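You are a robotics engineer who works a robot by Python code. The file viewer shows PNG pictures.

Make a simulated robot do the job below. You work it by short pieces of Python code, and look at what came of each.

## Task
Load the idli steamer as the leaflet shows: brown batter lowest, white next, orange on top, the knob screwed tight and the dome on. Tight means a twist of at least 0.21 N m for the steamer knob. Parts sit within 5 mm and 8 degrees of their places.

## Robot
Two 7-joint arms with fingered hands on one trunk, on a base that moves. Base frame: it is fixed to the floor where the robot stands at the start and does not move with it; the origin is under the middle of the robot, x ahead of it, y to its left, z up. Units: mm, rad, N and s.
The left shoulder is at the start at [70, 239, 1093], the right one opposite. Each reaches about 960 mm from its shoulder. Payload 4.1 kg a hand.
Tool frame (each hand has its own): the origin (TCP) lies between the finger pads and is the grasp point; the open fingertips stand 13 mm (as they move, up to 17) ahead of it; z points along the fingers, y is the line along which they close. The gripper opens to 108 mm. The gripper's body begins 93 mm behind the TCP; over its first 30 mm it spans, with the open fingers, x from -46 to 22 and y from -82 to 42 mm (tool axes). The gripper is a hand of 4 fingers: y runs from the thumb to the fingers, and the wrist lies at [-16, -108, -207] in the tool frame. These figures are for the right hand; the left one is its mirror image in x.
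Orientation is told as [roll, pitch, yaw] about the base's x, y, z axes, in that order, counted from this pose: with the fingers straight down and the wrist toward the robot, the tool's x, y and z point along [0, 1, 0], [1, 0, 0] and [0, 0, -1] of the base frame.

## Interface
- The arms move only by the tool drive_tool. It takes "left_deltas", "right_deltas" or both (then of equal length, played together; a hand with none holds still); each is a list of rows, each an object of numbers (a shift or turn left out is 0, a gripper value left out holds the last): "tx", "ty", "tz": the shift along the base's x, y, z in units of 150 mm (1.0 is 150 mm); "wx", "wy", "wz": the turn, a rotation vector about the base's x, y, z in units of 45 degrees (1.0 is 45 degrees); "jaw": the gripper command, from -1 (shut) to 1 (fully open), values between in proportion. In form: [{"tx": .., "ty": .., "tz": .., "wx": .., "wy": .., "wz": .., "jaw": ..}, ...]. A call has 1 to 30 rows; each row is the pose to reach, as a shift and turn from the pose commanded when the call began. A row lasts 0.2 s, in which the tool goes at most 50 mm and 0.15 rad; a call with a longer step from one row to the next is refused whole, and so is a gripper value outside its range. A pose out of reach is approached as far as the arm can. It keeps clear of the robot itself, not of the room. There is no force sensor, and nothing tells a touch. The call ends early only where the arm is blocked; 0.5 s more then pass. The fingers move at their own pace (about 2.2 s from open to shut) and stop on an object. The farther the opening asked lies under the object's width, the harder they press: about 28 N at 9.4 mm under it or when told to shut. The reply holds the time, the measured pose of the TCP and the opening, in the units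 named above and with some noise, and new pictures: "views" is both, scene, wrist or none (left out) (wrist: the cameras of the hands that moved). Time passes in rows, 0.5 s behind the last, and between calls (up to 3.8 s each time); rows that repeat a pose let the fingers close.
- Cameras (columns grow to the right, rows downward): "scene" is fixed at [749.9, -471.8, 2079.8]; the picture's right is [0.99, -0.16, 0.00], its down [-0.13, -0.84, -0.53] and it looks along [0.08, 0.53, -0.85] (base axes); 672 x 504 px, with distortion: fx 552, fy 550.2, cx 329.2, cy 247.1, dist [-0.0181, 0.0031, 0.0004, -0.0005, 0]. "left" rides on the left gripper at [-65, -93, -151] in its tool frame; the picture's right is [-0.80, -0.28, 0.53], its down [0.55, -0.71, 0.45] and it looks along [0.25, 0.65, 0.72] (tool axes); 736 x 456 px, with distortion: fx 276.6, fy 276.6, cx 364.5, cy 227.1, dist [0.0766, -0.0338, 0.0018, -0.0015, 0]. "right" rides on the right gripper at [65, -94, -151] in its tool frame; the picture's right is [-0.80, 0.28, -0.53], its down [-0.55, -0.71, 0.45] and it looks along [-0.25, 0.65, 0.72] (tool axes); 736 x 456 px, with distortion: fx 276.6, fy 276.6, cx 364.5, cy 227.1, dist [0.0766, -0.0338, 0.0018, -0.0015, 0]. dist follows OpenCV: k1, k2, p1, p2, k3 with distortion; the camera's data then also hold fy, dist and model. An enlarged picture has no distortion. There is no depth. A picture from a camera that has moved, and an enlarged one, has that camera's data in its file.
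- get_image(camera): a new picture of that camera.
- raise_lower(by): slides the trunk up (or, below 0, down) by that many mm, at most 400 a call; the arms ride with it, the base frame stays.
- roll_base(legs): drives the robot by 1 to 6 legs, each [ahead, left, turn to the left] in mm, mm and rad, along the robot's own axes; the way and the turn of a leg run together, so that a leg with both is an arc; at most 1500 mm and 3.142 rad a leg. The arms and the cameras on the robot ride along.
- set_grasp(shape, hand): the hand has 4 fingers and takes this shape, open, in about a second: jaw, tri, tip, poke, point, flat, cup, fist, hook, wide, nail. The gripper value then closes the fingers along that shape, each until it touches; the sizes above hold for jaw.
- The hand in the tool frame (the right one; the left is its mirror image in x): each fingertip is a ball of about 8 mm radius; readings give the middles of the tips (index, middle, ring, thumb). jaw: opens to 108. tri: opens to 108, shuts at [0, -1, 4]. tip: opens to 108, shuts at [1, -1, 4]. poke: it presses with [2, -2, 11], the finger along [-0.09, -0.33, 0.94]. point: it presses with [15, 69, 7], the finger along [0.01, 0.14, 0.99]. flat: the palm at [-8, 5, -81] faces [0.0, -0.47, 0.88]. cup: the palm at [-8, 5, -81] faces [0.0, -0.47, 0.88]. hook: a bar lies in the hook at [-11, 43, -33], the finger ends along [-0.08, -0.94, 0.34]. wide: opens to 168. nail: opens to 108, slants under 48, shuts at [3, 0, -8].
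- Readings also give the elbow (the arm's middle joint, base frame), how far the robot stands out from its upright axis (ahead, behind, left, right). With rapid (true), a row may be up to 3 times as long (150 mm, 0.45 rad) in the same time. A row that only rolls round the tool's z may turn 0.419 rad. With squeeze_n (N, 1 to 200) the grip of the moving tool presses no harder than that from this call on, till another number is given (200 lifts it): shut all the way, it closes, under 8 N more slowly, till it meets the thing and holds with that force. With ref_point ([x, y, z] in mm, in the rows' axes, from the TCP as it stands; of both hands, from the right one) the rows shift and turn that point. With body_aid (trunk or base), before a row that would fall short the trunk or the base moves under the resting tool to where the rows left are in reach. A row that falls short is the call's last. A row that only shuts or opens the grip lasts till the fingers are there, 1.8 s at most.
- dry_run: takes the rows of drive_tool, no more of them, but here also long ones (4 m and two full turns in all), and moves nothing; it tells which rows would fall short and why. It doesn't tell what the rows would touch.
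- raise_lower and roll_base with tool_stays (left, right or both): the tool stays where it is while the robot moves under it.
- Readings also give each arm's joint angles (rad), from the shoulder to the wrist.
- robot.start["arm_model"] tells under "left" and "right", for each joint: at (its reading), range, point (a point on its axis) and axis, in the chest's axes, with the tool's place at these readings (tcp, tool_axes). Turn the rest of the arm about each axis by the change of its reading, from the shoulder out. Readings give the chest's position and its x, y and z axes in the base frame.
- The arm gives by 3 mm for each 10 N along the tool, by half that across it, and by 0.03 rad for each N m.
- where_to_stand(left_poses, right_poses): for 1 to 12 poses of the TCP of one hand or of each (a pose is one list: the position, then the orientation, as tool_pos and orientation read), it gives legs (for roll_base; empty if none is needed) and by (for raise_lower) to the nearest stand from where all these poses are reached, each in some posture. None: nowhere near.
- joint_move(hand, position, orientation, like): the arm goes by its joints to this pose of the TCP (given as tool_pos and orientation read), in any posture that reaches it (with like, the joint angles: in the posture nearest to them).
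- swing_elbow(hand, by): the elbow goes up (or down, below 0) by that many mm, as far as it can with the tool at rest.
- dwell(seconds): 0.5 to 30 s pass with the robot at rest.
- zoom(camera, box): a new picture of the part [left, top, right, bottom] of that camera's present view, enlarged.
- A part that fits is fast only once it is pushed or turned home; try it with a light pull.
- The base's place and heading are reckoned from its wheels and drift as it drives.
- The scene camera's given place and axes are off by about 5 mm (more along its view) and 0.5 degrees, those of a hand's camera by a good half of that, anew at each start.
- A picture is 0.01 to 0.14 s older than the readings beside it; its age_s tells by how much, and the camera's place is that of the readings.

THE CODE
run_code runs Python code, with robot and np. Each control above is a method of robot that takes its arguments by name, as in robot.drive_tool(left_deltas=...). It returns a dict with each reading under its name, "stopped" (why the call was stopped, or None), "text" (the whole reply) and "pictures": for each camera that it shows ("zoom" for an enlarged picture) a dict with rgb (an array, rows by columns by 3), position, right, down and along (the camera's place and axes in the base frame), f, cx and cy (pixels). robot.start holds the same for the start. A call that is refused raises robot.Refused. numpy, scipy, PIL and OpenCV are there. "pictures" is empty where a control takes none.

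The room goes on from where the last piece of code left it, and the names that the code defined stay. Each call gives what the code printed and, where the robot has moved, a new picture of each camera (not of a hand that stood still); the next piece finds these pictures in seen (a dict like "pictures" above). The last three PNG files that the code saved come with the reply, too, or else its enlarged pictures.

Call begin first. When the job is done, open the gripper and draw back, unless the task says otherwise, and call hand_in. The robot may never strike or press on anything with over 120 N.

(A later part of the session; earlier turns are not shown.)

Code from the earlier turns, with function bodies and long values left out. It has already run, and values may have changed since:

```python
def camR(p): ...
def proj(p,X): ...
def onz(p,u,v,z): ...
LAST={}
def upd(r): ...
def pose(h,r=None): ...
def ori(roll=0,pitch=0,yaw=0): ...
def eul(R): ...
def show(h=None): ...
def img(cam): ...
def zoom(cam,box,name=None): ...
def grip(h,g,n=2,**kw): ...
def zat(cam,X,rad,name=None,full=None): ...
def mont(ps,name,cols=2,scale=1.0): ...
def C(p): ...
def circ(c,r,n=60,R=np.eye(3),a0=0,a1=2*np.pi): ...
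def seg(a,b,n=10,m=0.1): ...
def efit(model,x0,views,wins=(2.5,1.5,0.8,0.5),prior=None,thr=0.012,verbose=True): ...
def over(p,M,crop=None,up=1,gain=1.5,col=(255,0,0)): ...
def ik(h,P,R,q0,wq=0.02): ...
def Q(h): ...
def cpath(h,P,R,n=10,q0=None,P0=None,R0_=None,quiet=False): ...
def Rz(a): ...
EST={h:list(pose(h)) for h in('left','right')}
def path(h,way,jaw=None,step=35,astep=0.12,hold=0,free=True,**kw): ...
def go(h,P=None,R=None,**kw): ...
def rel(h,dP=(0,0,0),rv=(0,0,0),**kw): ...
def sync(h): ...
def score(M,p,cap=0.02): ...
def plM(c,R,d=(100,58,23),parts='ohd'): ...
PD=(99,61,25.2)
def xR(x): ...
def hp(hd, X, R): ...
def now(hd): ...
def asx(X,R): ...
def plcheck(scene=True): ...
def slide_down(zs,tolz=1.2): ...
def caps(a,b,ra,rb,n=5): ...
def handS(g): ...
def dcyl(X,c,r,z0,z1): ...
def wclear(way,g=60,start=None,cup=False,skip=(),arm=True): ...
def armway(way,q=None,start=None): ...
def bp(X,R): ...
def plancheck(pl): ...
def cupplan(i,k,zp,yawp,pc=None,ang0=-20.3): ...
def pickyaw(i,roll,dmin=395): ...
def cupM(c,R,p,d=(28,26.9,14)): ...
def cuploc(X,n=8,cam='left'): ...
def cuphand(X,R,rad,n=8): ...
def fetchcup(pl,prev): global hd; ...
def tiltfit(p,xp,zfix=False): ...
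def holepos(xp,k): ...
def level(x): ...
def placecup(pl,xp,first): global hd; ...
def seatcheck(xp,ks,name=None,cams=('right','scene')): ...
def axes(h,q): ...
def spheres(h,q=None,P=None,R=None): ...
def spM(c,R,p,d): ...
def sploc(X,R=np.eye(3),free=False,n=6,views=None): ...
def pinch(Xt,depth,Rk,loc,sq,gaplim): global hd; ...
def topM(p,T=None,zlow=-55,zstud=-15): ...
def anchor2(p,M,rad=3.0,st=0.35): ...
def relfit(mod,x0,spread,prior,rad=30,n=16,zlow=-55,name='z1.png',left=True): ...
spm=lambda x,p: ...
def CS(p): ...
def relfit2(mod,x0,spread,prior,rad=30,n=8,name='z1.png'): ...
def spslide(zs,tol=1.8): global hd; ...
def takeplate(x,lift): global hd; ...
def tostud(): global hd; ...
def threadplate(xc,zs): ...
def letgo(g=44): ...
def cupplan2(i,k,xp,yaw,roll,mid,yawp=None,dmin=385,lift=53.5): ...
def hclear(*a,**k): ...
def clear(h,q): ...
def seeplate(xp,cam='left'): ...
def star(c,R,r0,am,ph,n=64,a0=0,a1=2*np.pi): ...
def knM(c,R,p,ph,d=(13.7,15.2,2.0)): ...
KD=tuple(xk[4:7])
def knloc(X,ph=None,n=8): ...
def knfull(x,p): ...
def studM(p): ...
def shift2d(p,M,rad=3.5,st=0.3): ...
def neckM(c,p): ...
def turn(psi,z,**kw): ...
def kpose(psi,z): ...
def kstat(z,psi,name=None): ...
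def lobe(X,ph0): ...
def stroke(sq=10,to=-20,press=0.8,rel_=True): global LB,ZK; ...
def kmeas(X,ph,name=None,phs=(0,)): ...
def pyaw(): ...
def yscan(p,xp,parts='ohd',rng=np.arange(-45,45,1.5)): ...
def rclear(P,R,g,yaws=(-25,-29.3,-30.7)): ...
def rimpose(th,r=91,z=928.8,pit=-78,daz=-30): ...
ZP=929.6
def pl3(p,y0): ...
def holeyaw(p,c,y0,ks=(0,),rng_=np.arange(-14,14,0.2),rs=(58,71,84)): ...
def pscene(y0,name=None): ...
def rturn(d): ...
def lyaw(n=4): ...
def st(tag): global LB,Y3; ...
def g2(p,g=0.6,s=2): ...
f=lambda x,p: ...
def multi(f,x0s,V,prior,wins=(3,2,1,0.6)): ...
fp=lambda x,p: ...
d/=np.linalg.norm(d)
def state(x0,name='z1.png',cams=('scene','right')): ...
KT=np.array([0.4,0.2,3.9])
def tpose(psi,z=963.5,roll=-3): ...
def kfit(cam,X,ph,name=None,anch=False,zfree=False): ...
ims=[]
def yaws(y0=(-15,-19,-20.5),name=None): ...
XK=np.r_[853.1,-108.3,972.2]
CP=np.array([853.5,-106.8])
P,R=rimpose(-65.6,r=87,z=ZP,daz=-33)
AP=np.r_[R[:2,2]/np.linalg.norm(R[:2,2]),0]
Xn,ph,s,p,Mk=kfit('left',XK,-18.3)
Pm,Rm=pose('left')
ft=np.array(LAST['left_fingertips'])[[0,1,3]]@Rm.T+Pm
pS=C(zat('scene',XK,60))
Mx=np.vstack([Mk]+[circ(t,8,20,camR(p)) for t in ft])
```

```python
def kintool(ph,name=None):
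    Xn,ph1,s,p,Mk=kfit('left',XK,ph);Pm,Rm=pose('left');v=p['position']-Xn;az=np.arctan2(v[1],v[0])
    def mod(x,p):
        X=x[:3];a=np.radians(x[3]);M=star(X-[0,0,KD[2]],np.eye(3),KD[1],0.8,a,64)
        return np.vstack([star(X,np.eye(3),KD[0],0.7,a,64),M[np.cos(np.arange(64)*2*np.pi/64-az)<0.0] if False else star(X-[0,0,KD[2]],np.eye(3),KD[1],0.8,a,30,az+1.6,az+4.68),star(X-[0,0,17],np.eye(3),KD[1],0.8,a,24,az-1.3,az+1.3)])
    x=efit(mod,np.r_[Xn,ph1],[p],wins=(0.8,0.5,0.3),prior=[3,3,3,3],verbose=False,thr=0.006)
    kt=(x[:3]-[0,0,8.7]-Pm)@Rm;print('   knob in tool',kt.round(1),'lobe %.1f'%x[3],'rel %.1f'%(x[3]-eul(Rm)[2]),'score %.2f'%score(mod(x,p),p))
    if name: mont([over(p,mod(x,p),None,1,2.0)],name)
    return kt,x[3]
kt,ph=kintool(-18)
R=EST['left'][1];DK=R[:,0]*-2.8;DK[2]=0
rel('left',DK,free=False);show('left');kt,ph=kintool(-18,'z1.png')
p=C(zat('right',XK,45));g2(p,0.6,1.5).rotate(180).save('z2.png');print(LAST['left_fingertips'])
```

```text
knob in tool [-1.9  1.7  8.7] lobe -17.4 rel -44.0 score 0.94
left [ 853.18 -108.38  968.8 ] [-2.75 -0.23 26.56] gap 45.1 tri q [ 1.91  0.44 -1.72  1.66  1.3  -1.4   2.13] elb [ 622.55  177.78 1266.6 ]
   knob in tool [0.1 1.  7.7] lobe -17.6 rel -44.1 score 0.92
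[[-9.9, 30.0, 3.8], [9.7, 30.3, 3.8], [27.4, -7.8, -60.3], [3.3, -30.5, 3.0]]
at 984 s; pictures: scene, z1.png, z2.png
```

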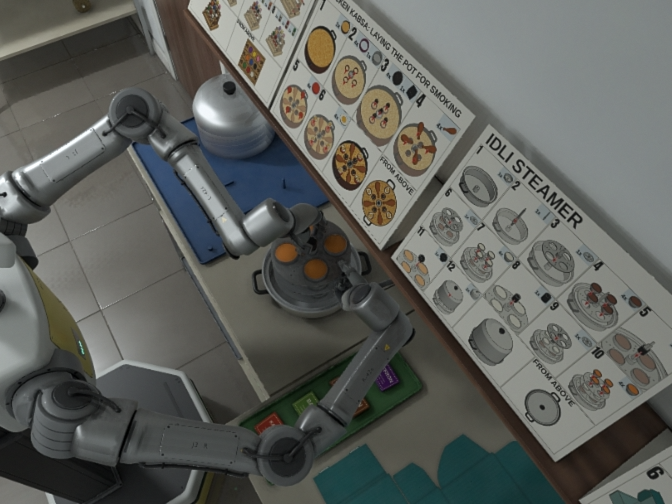

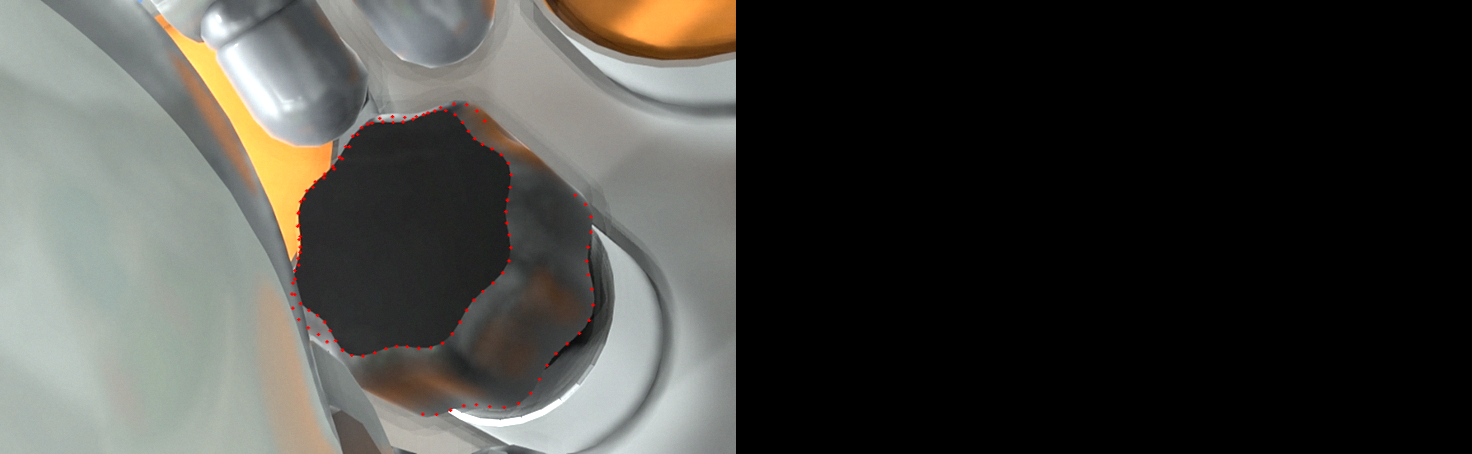

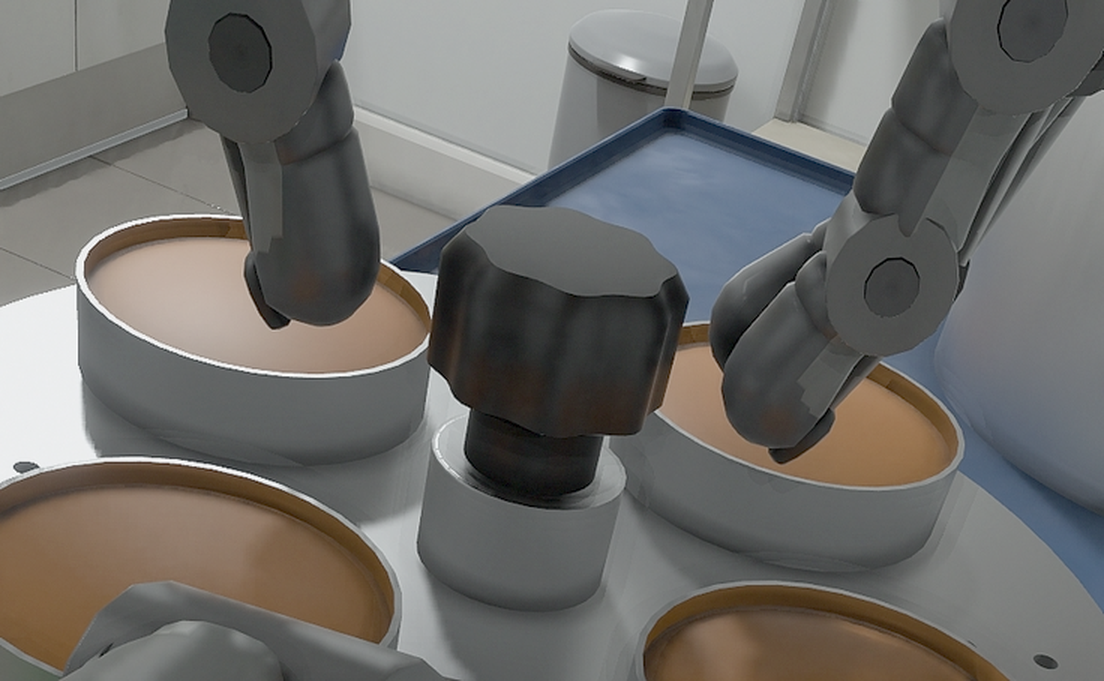

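```python
rel('left',[0,0,-2.0],free=False)
grip('right',0,n=1,squeeze_n=7);grip('right',0,n=1)
PIV=EST['left'][0]+EST['left'][1]@np.array([0.2,0.7,4.0])
def lturn(d,dz=0,**kw):
    P0,R0_=EST['left'];c=np.r_[PIV[:2],P0[2]];n=max(1,int(np.ceil(abs(d)/3.0)))
    return path('left',[(c+Rz(d*s)@(P0-c)+[0,0,dz*s],Rz(d*s)@R0_) for s in np.linspace(0,1,n+1)[1:]],free=False,**kw)
import cv2
LOG=[]
def snap(tag):
    a=C(zat('scene',np.r_[CP,920],60)) if not LOG else None
    s=C(zoom('scene',BOXS));l=C(zoom('left',BOXL));r=C(img('right'));lf=C(img('left'))
    LOG.append(dict(tag=tag,s=s,l=l,r=r,lf=lf,cmd=eul(EST['left'][1])[2],yaw=eul(pose('left')[1])[2],gap=LAST['left_finger_gap'],ft=np.array(LAST['left_fingertips']),rp=pose('right')[0],rft=np.array(LAST['right_fingertips'])))
    return LOG[-1]
grip('left',0,n=1,squeeze_n=12);grip('left',0,n=2);show('left');print(LAST['left_fingertips']);show('right');print(LAST['right_fingertips'])
kt,ph=kintool(-18,'z1.png')
p=C(zat('right',XK,45));g2(p,0.6,1.5).rotate(180).save('z2.png')
pS=C(zat('scene',np.r_[CP,890],150));s,x=multi(f,[[*CP,930.3,0,0,-20.5]],[pS],[5,5,0.3,3,3,5]);print(s,x)
```

```text
left [ 853.92 -110.21  966.2 ] [-2.92 -0.29 26.45] gap 0.0 tri q [ 1.91  0.44 -1.72  1.66  1.29 -1.4   2.13] elb [ 619.54  178.62 1267.3 ]
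[[-11.1, 2.0, 3.2], [8.9, 11.9, 4.5], [26.9, -4.7, -70.9], [-2.1, -0.8, 0.9]]
right [ 891.06 -191.38  931.  ] [ -0.    78.21 -98.52] gap 0.2 tip q [ 0.98  0.87 -0.72  1.18 -1.31  1.32 -1.1 ] elb [ 548.81 -502.7  1023.  ]
[[1.5, 1.6, 3.8], [-9.3, -4.5, -52.5], [-27.8, -7.0, -60.9], [0.3, -7.5, 4.2]]
   knob in tool [ 4.1 -1.5  3.3] lobe -4.7 rel -31.1 score 0.27
0.27441297405670156 [ 853.96 -106.21  930.3     1.21   -0.95  -19.43]
at 994 s; pictures: scene, right, left, z1.png, z2.png
```

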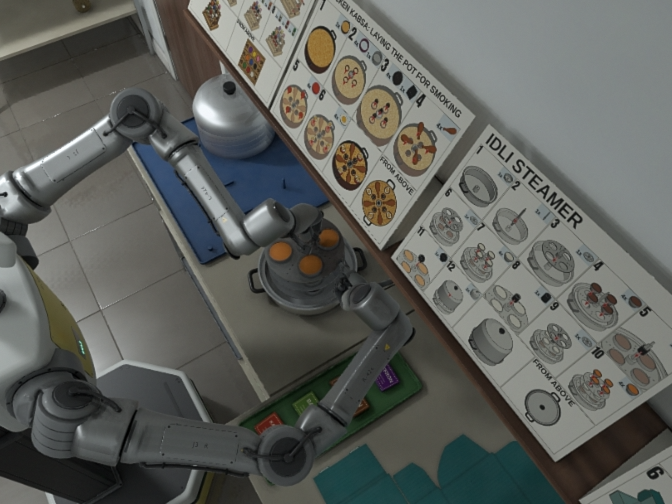

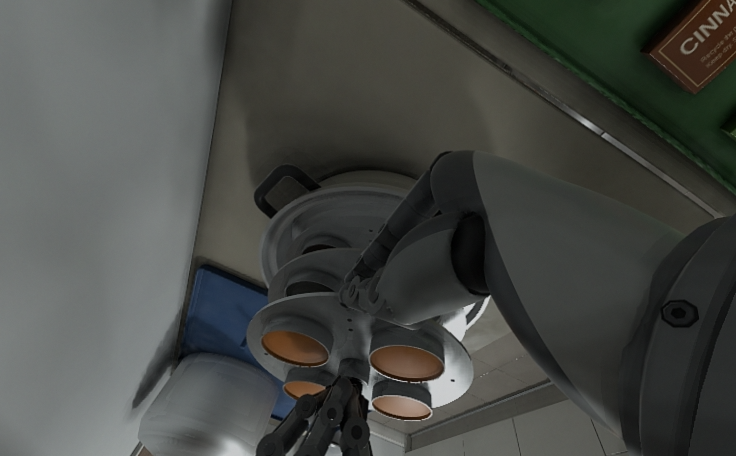

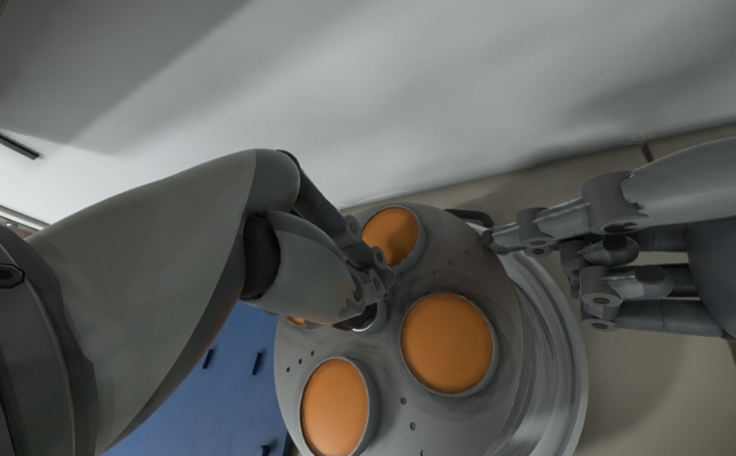

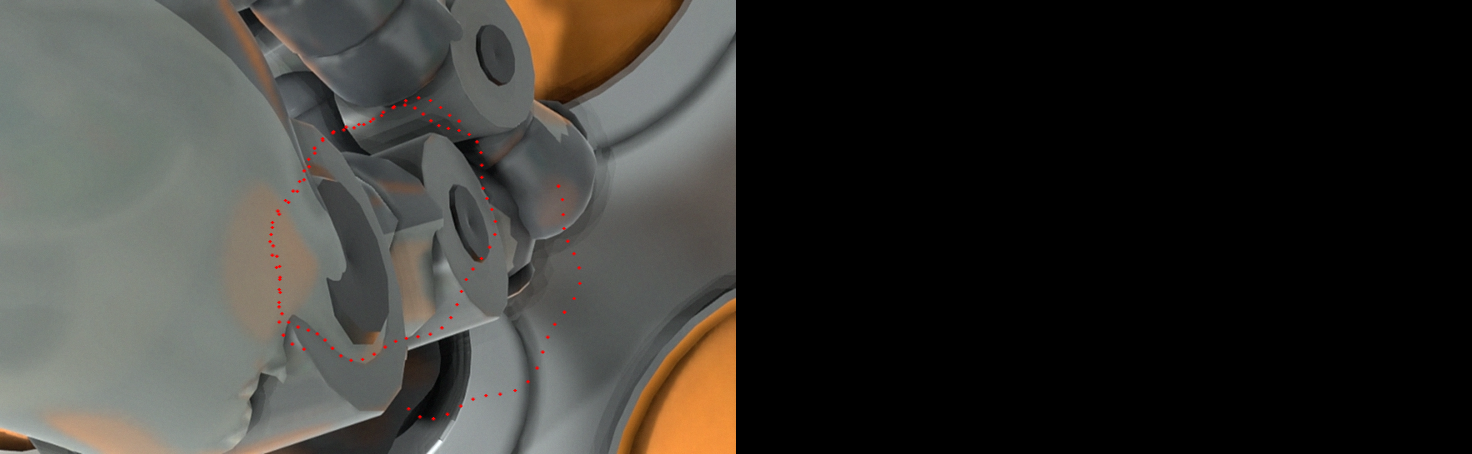

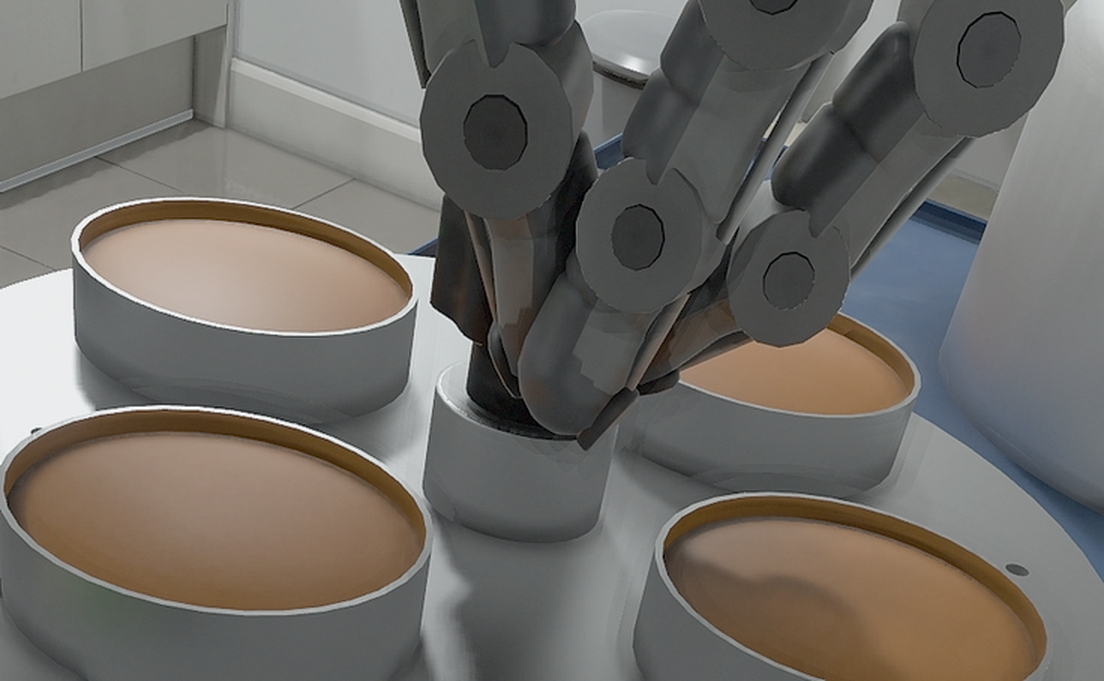

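```python
pS=C(zat('scene',np.r_[CP+[-5,12],890],150));g2(pS).save('z2.png')
starts=[[843+a,-88+b,930.3,-2,-1,y] for a in(-6,-3,0,3) for b in(-4,0,4) for y in(-22,-17)]
s,x=multi(f,starts,[pS],[5,5,0.5,3,3,5]);print(round(s,2),x.round(1));X3=x
s,xp=multi(fp,[[x[0]+a,x[1]+b,846,128.5,124.4] for a in(-3,0,3,6) for b in(-10,-7,-4,0)],[pS],[5,5,0.1,0.7,0.7],wins=(2,1,0.6));print('pot',s,xp)
mont([over(pS,np.vstack([f(X3,pS),fp(xp,pS)]),None,1,1.7)],'z1.png')
p=C(zat('left',np.r_[885,-190,930],45));g2(p,0.6,1.5).save('z3.png')
Pm,Rm=pose('left');print((np.r_[x[:3]]+xR(x)[:,2]*33-Pm)@Rm)
```

```text
0.62 [846.4 -87.7 924.6  -1.7  -2.  -16.1]
pot 0.672327418343241 [847.68 -95.09 846.   128.59 124.42]
[25.37  2.63  7.36]
at 998 s; pictures: z2.png, z1.png, z3.png
```

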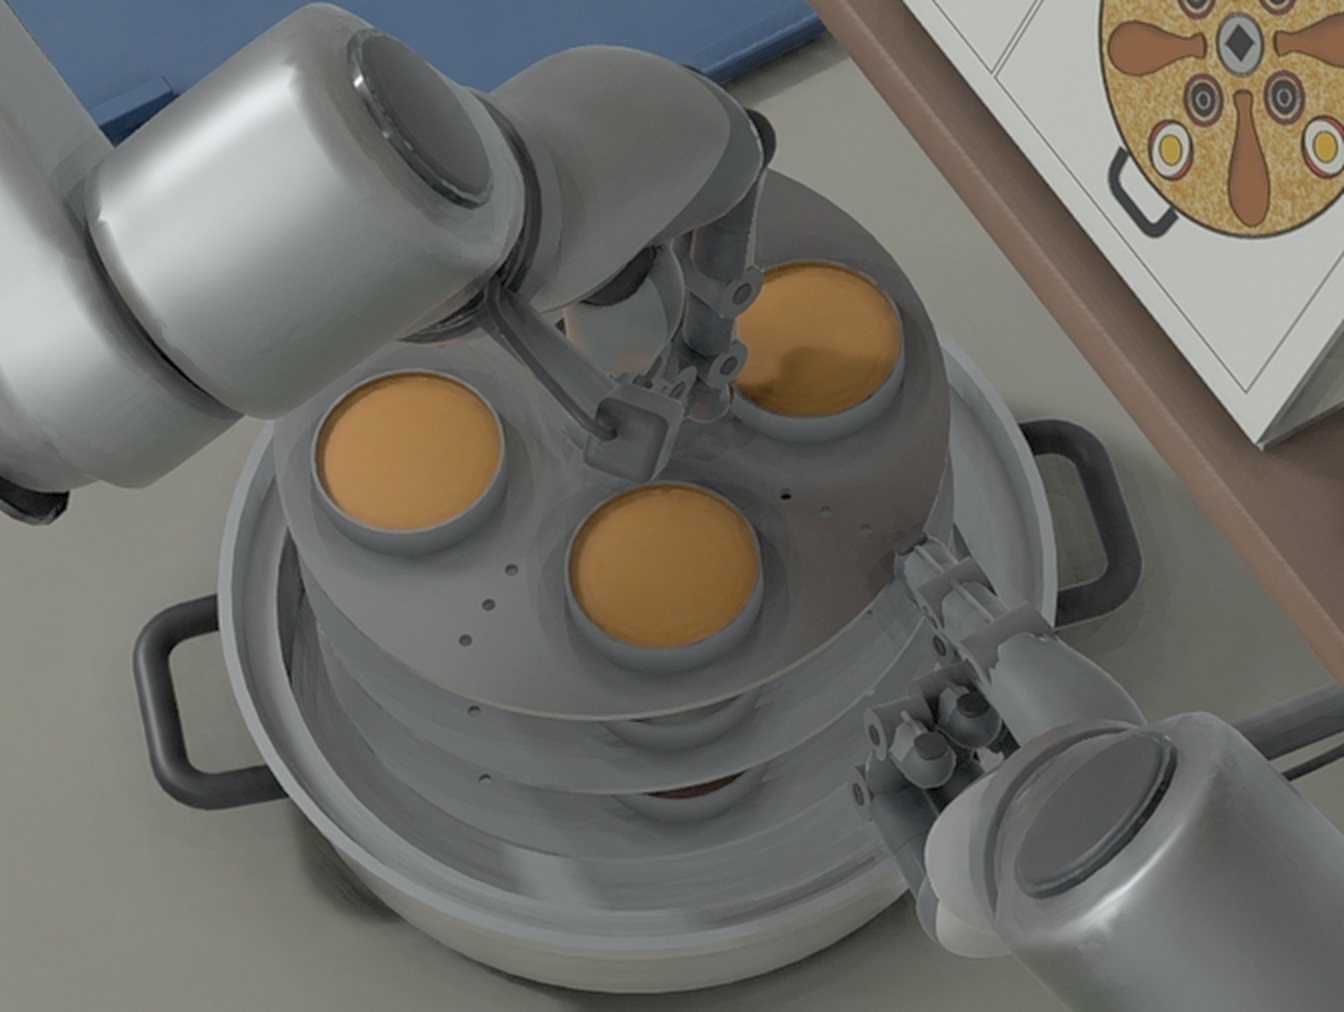

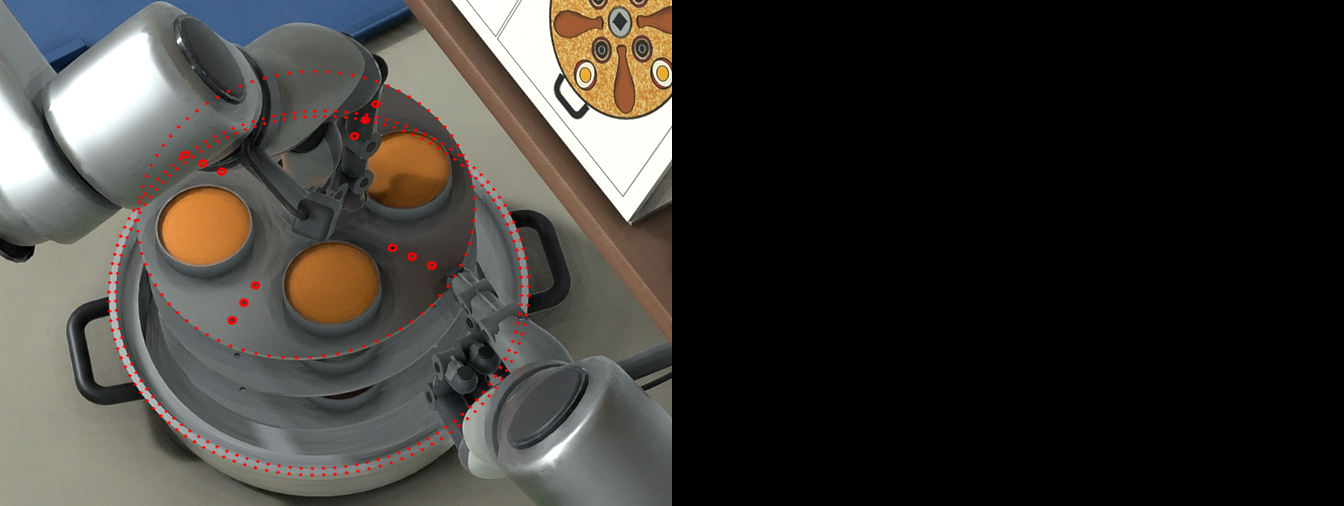

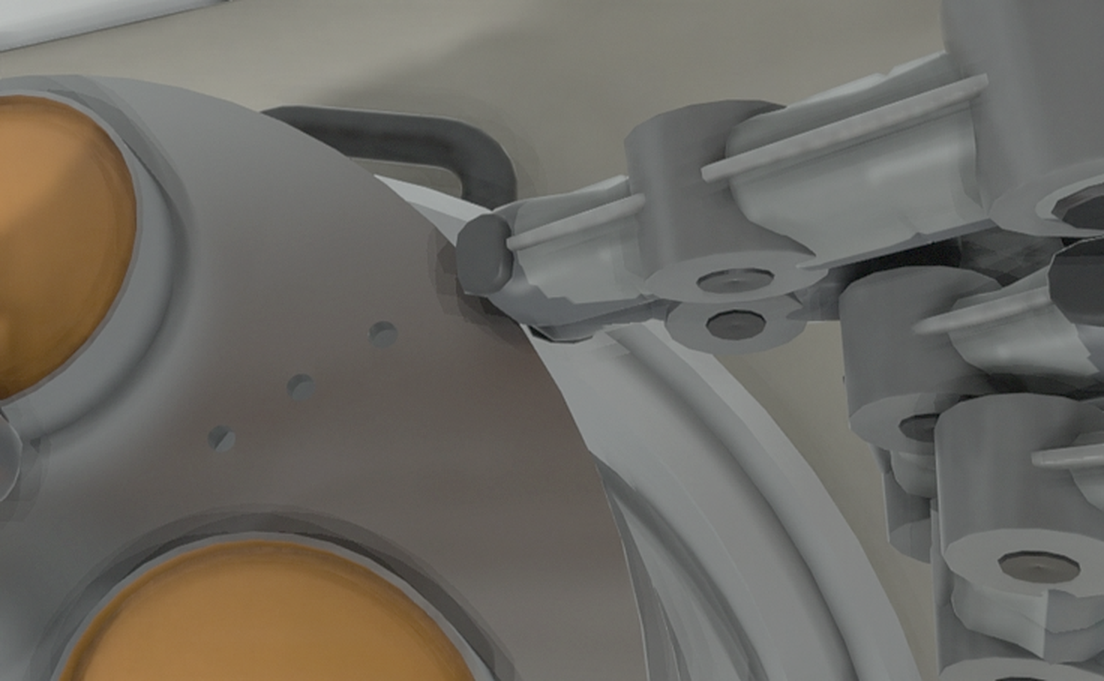

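```python
grip('right',16)
sync('right');R_=EST['right'][1];AP=np.r_[R_[:2,2]/np.linalg.norm(R_[:2,2]),0]
rel('right',-50*AP,step=8);show('right')
sync('left');d=-EST['left'][1][:,0].copy();d[2]=0
rel('left',d*12,step=1.2);rel('left',d*3+[0,0,35],step=5);grip('left',46);show('left')
M,xp,V=state(np.r_[848,-94,930.3,0,0,-17])
CP=xp[:2]+[0.8,1.0]
YW=yaws((-15,-16,-16),name='z2.png')
```

```text
right [ 884.94 -240.6   930.2 ] [ -0.11  78.15 -98.63] gap 15.1 tip q [ 0.94  0.94 -0.69  1.17 -1.27  1.36 -1.18] elb [ 529.16 -526.73 1024.5 ]
left [ 860.04 -123.68 1000.8 ] [-2.81 -0.17 26.62] gap 44.3 tri q [ 1.96  0.41 -1.69  1.58  1.36 -1.42  2.07] elb [ 616.79  161.65 1280.  ]
scene 0.74 [848.8 -93.4 928.3   0.2   0.1 -15.6]
right 0.76 [850.2 -95.3 930.5   0.3  -0.  -15.6]
pot 0.71 [847.51 -95.05 846.   128.6  124.43]
   p3 [850.2 -95.4 930.5   0.3  -0.  -15.9] yaws [-18.6 -17.8 -15.9] s [0.97, 1.03, 1.67]
at 1010 s; pictures: scene, right, left, z1.png, z2.png
```

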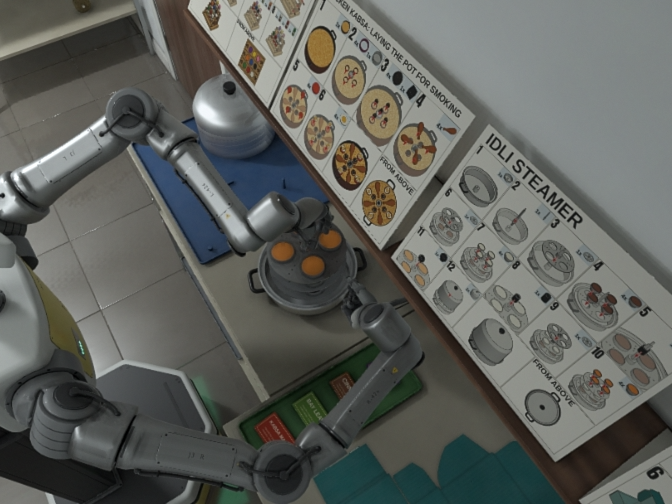

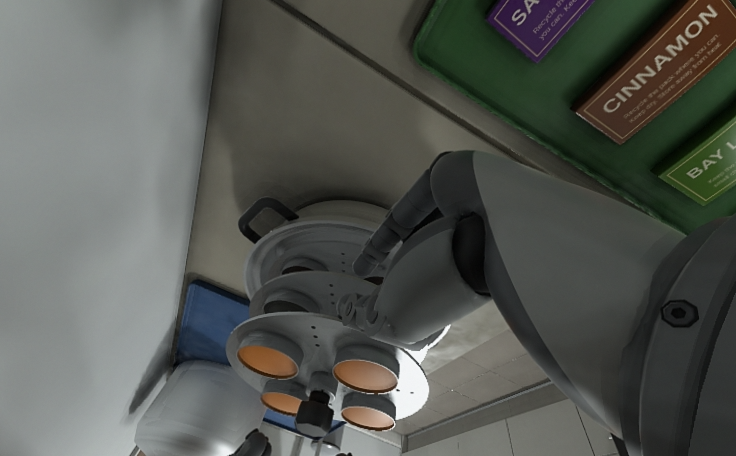

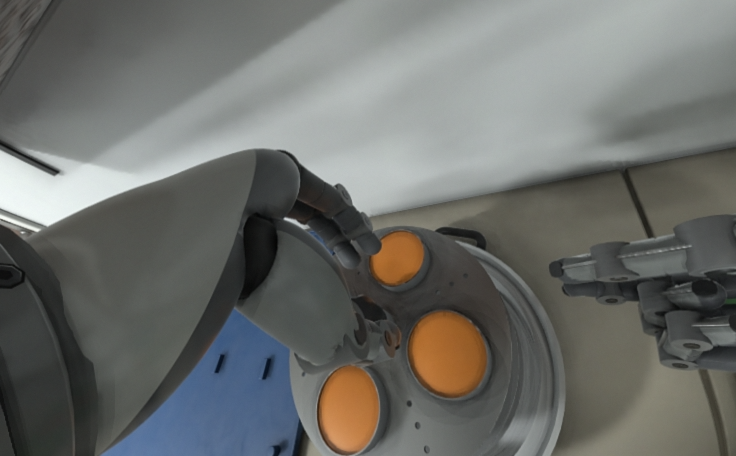

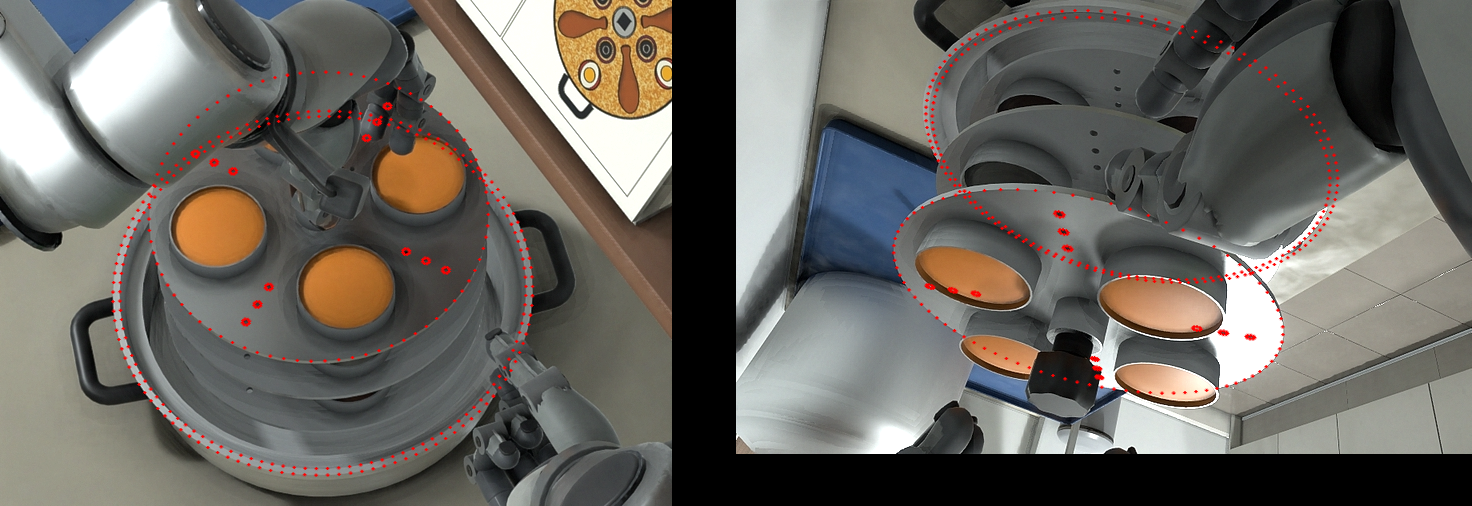

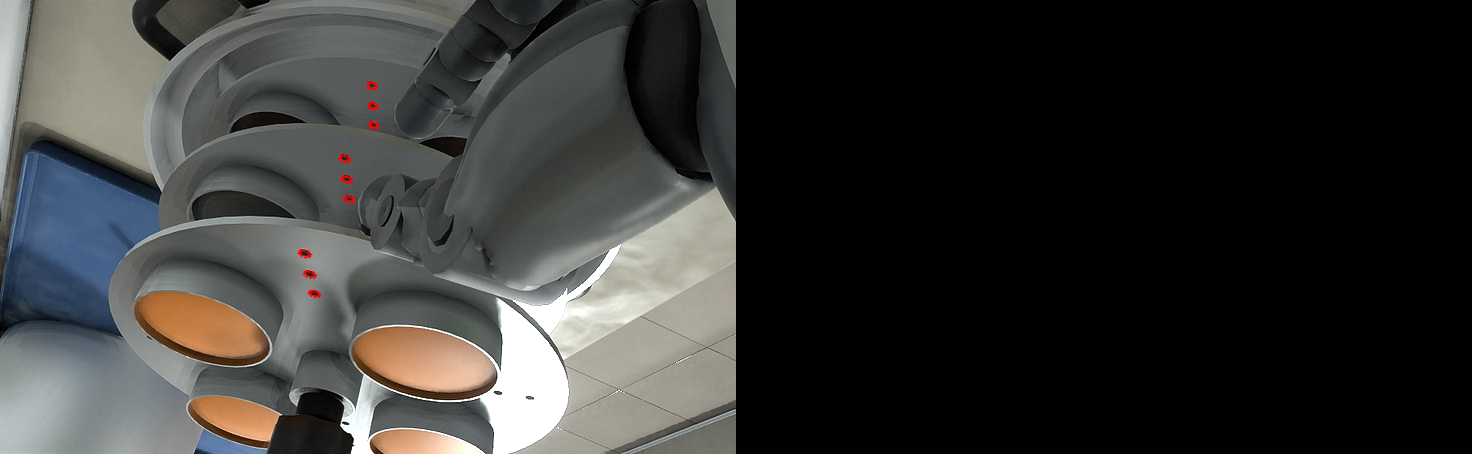

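```python
sync('left');XK=np.r_[848.3,-95.8,972.2]
go('left',*tpose(0,1000),step=10,astep=0.1)
upd(robot.set_grasp(shape='tip',hand='left'));grip('left',44);print(LAST['left_fingertips'])
ims=[]
for cam in('scene','left'):
    Xn,ph,s,p,Mk=kfit(cam,XK,-18,anch=cam=='scene');print(cam,Xn,'lobe %.1f'%ph,'%.2f'%s);ims.append(over(p,Mk,90 if cam=='scene' else 200,2 if cam=='scene' else 0.9,2.2))
mont(ims,'z1.png')
def potyaw(p,c,y0=-20.5,name=None):
    def hm(x,p):
        o=[];Rr=Rz(x[0])
        for s in(1,-1):
            for r in (x[1],x[1]-x[2]): o.append(seg(np.r_[c,x[3]]+Rr@[s*r,-18,0],np.r_[c,x[3]]+Rr@[s*r,18,0],10,0))
            for t in(1,-1):
                for w in (x[4],x[4]-x[2]): o.append(seg(np.r_[c,x[3]]+Rr@[s*130,t*w,0],np.r_[c,x[3]]+Rr@[s*142,t*w,0],6,0))
        return np.vstack(o)
    s,x=multi(hm,[[y0+d,r,9,z,w] for d in(-2,0,2) for r in(154,158) for z in(828,834) for w in(35,38)],[p],[3,3,1,4,3],wins=(2,1,0.6))
    if name: mont([over(p,hm(x,p),None,1,1.7)],name)
    return s,x
pS=C(zat('scene',np.r_[CP,850],150));print(potyaw(pS,xp[:2],name='z2.png'))
p=C(zat('right',XK-[0,0,25],20));g2(p,0.55,1.8).rotate(180).save('z3.png')
```

```text
[[-1.1, 29.9, 4.0], [10.3, -4.2, -50.7], [26.8, -6.7, -58.7], [3.1, -30.1, 2.7]]
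scene [848.77 -96.43 972.2 ] lobe -12.8 0.92
left [848.55 -95.48 972.2 ] lobe -13.5 0.86
(np.float64(0.8083499769230458), array([-18.42, 156.87,   6.08, 825.71,  33.83]))
at 1014 s; pictures: scene, left, z1.png, z2.png, z3.png
```

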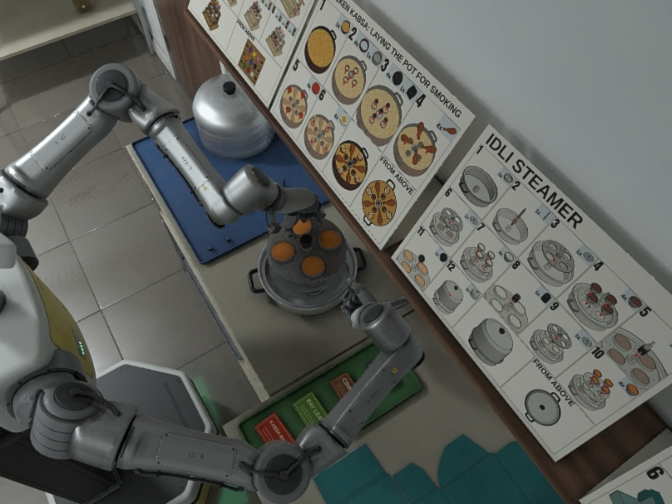

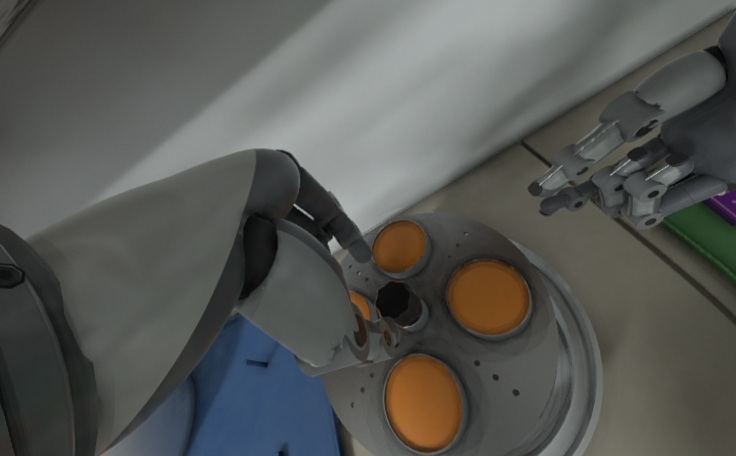

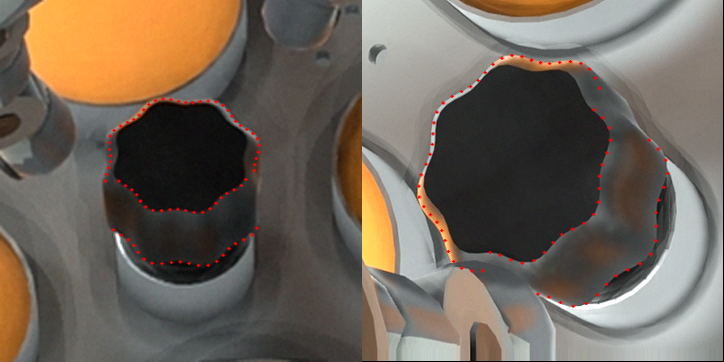

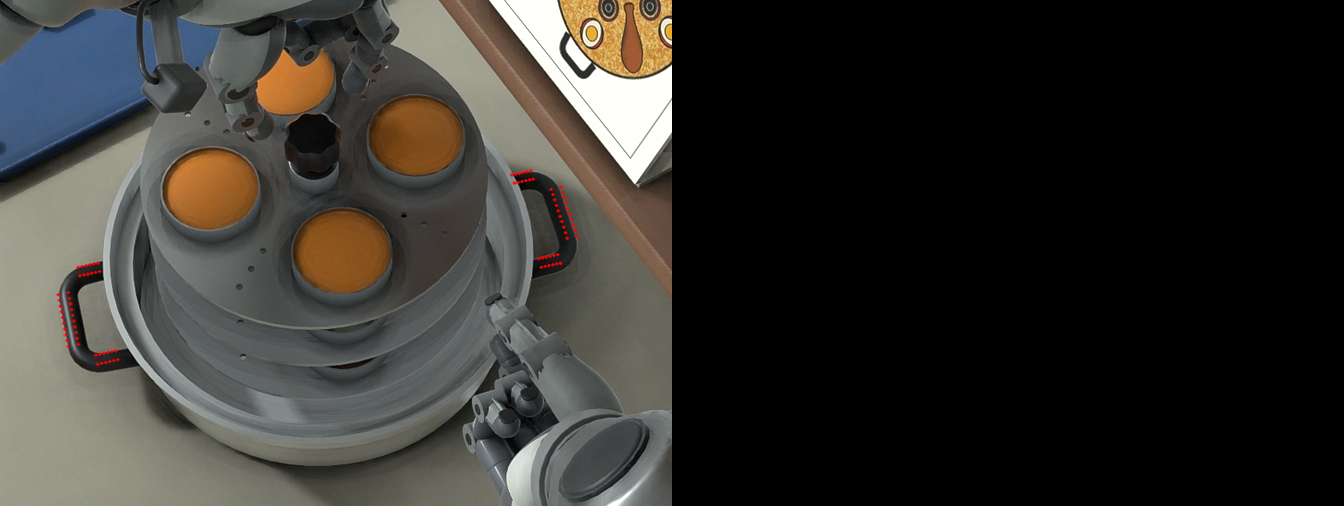

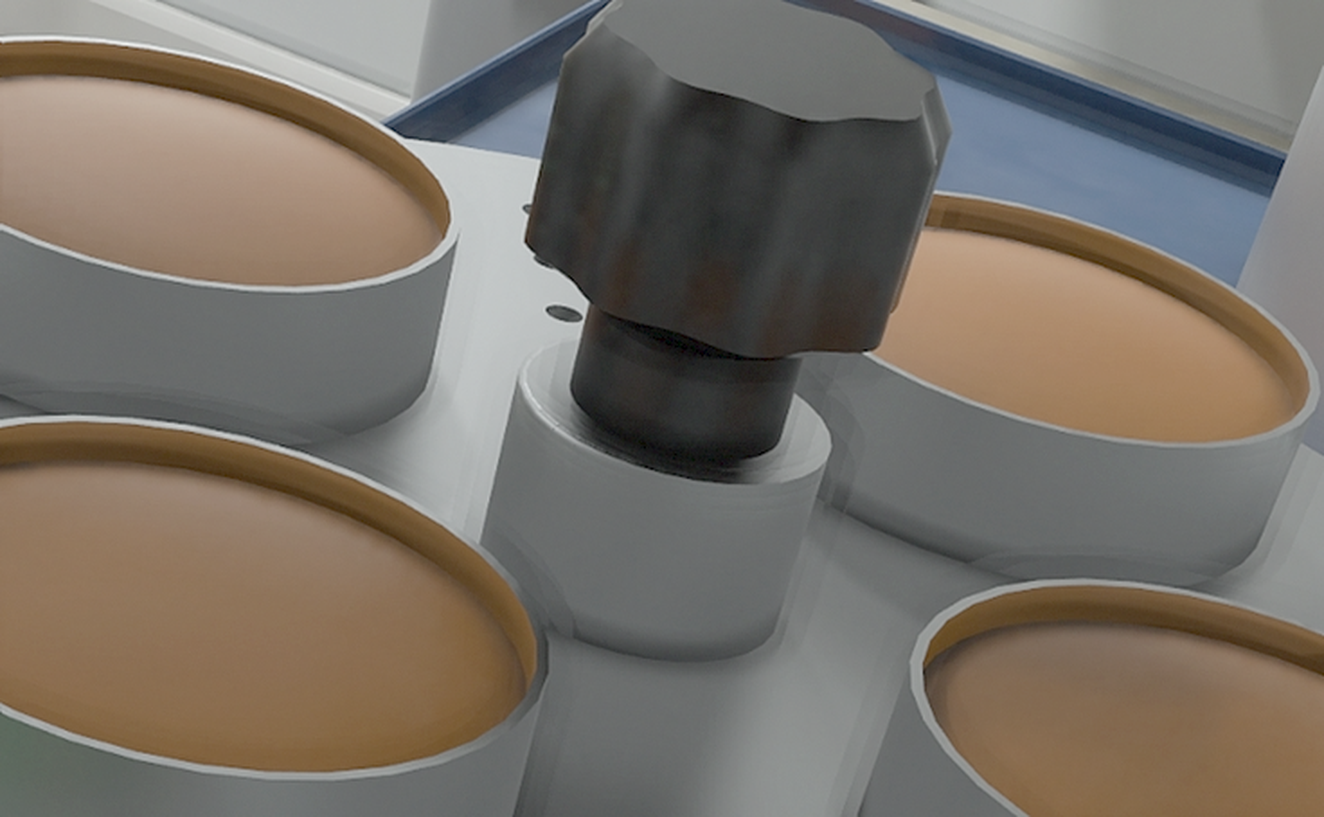

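```python
XK=np.r_[848.6,-95.9,972.2];KT=np.array([0.3,-1.0,3.7])
go('left',*tpose(9.4,985),step=8,astep=0.1);go('left',*tpose(9.4,963.0),step=6);show('left');print(tpose(9.4,963)[0])
def centre(ph,tgt=(0.3,-1.0,4.5),it=3):
    for i in range(it):
        kt,ph=kintool(ph);e=kt-np.array(tgt);e[2]=np.clip(e[2],-2.5,2.5)
        if np.abs(e[:2]).max()<0.5 and abs(e[2])<1.3: break
        rel('left',EST['left'][1]@e,free=False)
    else: kt,ph=kintool(ph)
    return kt,ph
kt,ph=centre(-13)
PIV=EST['left'][0]+EST['left'][1]@kt
grip('left',22,n=1,squeeze_n=8);grip('left',22,n=2);show('left');print(LAST['left_fingertips'])
kt,ph=kintool(ph,'z1.png')
p=C(zat('right',XK,45));g2(p,0.6,1.5).rotate(180).save('z2.png')
YW=yaws((-18.6,-17.8,-15.9))
```

```text
left [848.9  -97.22 967.6 ] [-2.75 -0.11  9.49] gap 44.4 tip q [ 1.87  0.56 -1.71  1.78  1.18 -1.25  1.92] elb [ 622.4   225.54 1261.5 ]
[849.6  -95.84 966.71]
   knob in tool [3.6 0.5 5.2] lobe -12.4 rel -21.9 score 0.84
   knob in tool [-0.9 -0.1  4.5] lobe -12.2 rel -21.7 score 0.96
   knob in tool [ 1.7 -2.1  4.4] lobe -12.4 rel -22.0 score 0.93
   knob in tool [ 1.2 -0.7  3.5] lobe -12.3 rel -21.8 score 0.95
left [849.71 -94.52 965.6 ] [-2.86 -0.23  9.49] gap 30.5 tip q [ 1.87  0.56 -1.72  1.78  1.17 -1.24  1.92] elb [ 621.74  229.62 1261.8 ]
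[[-1.0, 21.3, 4.0], [8.7, -3.5, -63.6], [27.0, -6.1, -69.8], [1.2, -22.2, 3.1]]
   knob in tool [ 0.1 -0.1  2.9] lobe -12.5 rel -22.0 score 0.84
   p3 [850.6 -95.6 930.3   0.3   0.1 -16. ] yaws [-18.8 -17.9 -15.9] s [0.97, 0.99, 1.15]
at 1020 s; pictures: scene, left, z1.png, z2.png
```

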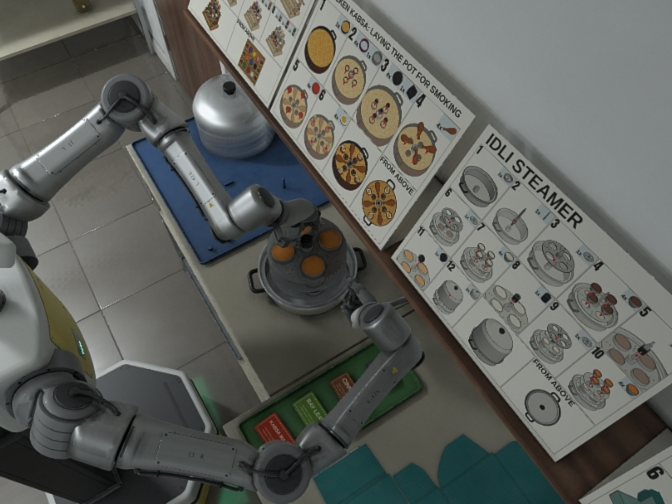

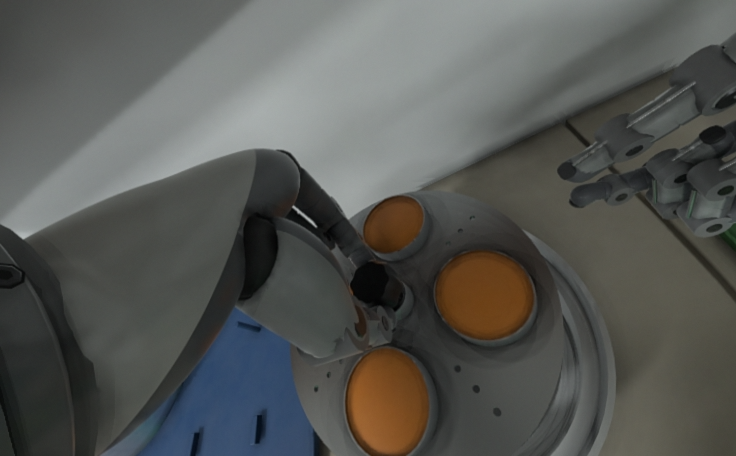

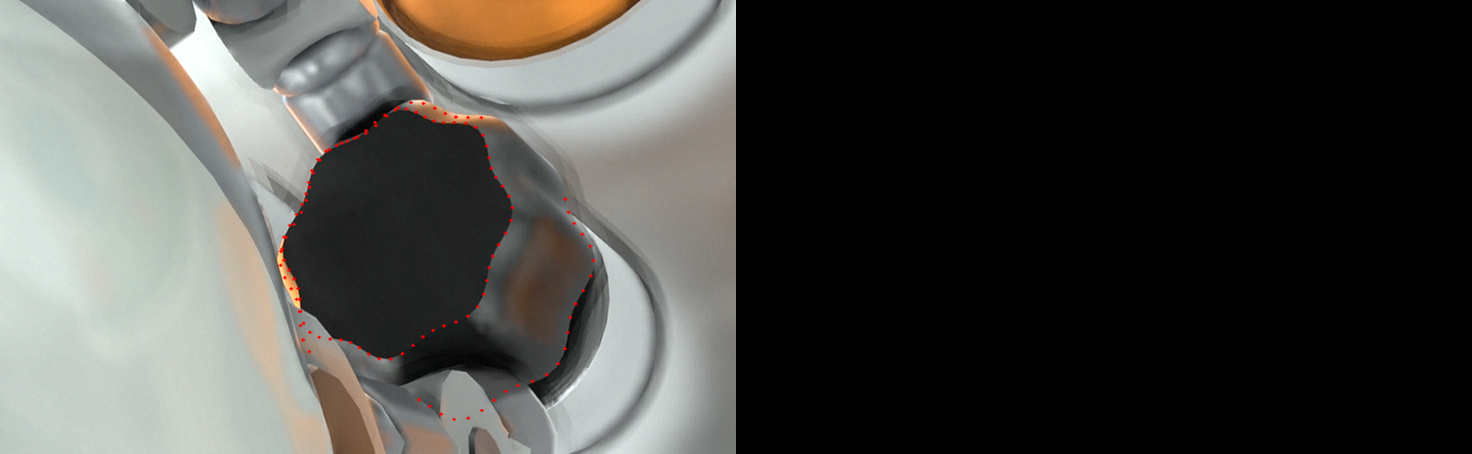

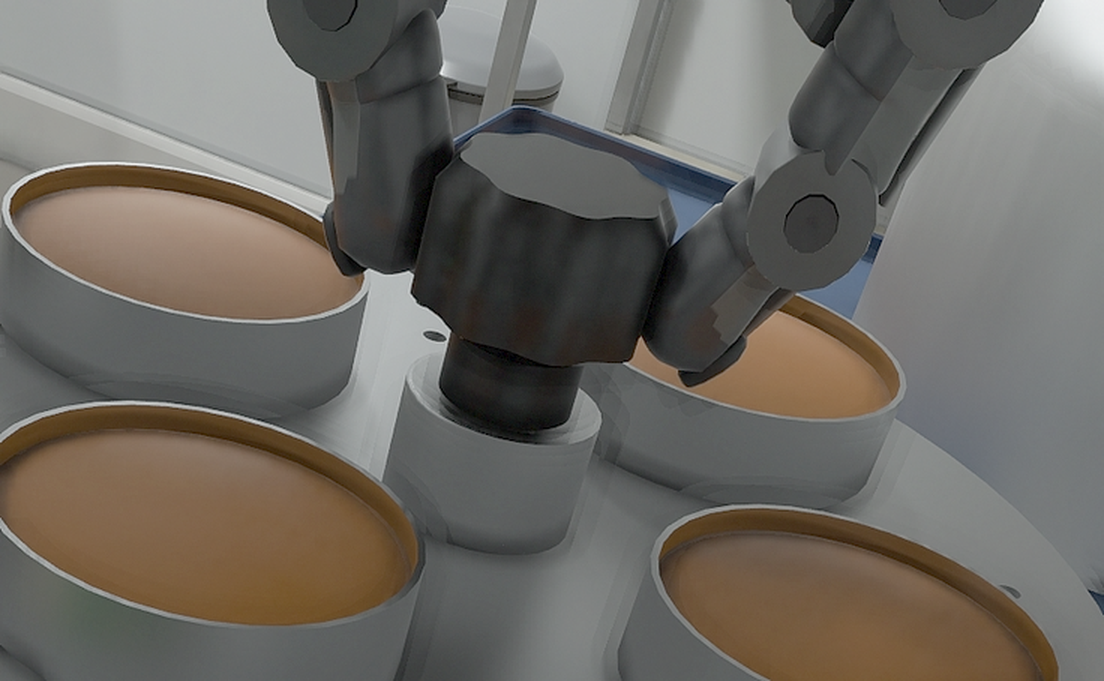

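```python
PIV=EST['left'][0]+EST['left'][1]@np.array([0.2,-0.3,3.0]);PH=ph;HP=np.array([-18.42,156.87,6.08,825.71,33.83])
def hm(x,p,c):
    o=[];Rr=Rz(x[0])
    for s in(1,-1):
        for r in (HP[1],HP[1]-HP[2]): o.append(seg(np.r_[c,HP[3]]+Rr@[s*r,-18,0],np.r_[c,HP[3]]+Rr@[s*r,18,0],10,0))
        for t in(1,-1):
            for w in (HP[4],HP[4]-HP[2]): o.append(seg(np.r_[c,HP[3]]+Rr@[s*130,t*w,0],np.r_[c,HP[3]]+Rr@[s*142,t*w,0],6,0))
    return np.vstack(o)
POT=np.array([847.5,-95.05,-18.4])
def pot(p=None,wide=False):
    global POT
    p=p or C(zat('scene',np.r_[POT[:2],850],150))
    g=lambda x,p:np.vstack([circ([x[0],x[1],846],128.6,120),circ([x[0],x[1],846],124.43,120),hm([x[2]],p,x[:2])])
    st_=[POT+[a,b,c] for a in(-3,0,3) for b in(-6,-3,0,3,6) for c in(-2,0,2)] if wide else [POT+[0,0,c] for c in(-1.5,0,1.5)]
    s,POT=multi(g,st_,[p],[5,5,3],wins=(2,1,0.6));return POT.round(2),round(s,2)
def log(tag):
    global PH,YW
    print(tag,'cmd %.2f read %.2f'%(eul(EST['left'][1])[2],eul(pose('left')[1])[2]),'gap',LAST['left_finger_gap'],np.array(LAST['left_fingertips'])[[0,3]].tolist(),'pot',*pot())
    kt,PH=kintool(PH,'z1.png');YW=yaws(YW);return kt
kt=log('0')
for i in range(3):
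    lturn(-2.5);kt=log(i+1)
    if abs(kt[0])>2.0 or LAST['left_finger_gap']<23: print('drift');break
```

```text
0 cmd 9.44 read 9.49 gap 30.5 [[-1.0, 21.3, 4.0], [1.2, -22.2, 3.1]] pot [847.51 -95.   -18.39] 0.76
   knob in tool [ 0.1 -0.1  2.8] lobe -12.5 rel -22.0 score 0.86
   p3 [850.6 -95.6 930.3   0.3   0.2 -16. ] yaws [-18.8 -17.9 -15.9] s [0.98, 1.0, 1.16]
1 cmd 6.94 read 6.91 gap 29.9 [[0.1, 21.2, 4.5], [1.2, -22.2, 3.1]] pot [847.53 -94.97 -18.4 ] 0.76
   knob in tool [ 0.4 -1.2  2.8] lobe -12.9 rel -19.8 score 0.83
   p3 [850.8 -95.4 930.5   0.2   0.3 -16.4] yaws [-19.5 -18.5 -16.4] s [0.94, 0.99, 1.24]
2 cmd 4.44 read 4.50 gap 29.9 [[0.1, 21.2, 4.5], [1.2, -22.2, 3.1]] pot [847.54 -94.97 -18.42] 0.76
   knob in tool [ 0.3 -0.9  4.3] lobe -13.0 rel -17.5 score 0.83
   p3 [851.  -95.5 930.3   0.2   0.3 -16.7] yaws [-19.7 -18.7 -16.6] s [0.99, 1.0, 1.16]
3 cmd 1.94 read 1.81 gap 29.6 [[0.1, 21.2, 4.5], [1.2, -22.2, 3.1]] pot [847.52 -95.   -18.4 ] 0.75
   knob in tool [ 0.8 -1.1  3.2] lobe -13.9 rel -15.7 score 0.84
   p3 [851.  -94.8 930.4  -0.    0.4 -17.5] yaws [-20.8 -19.7 -17.5] s [0.99, 1.1, 1.4]
at 1022 s; pictures: scene, left, z1.png
```

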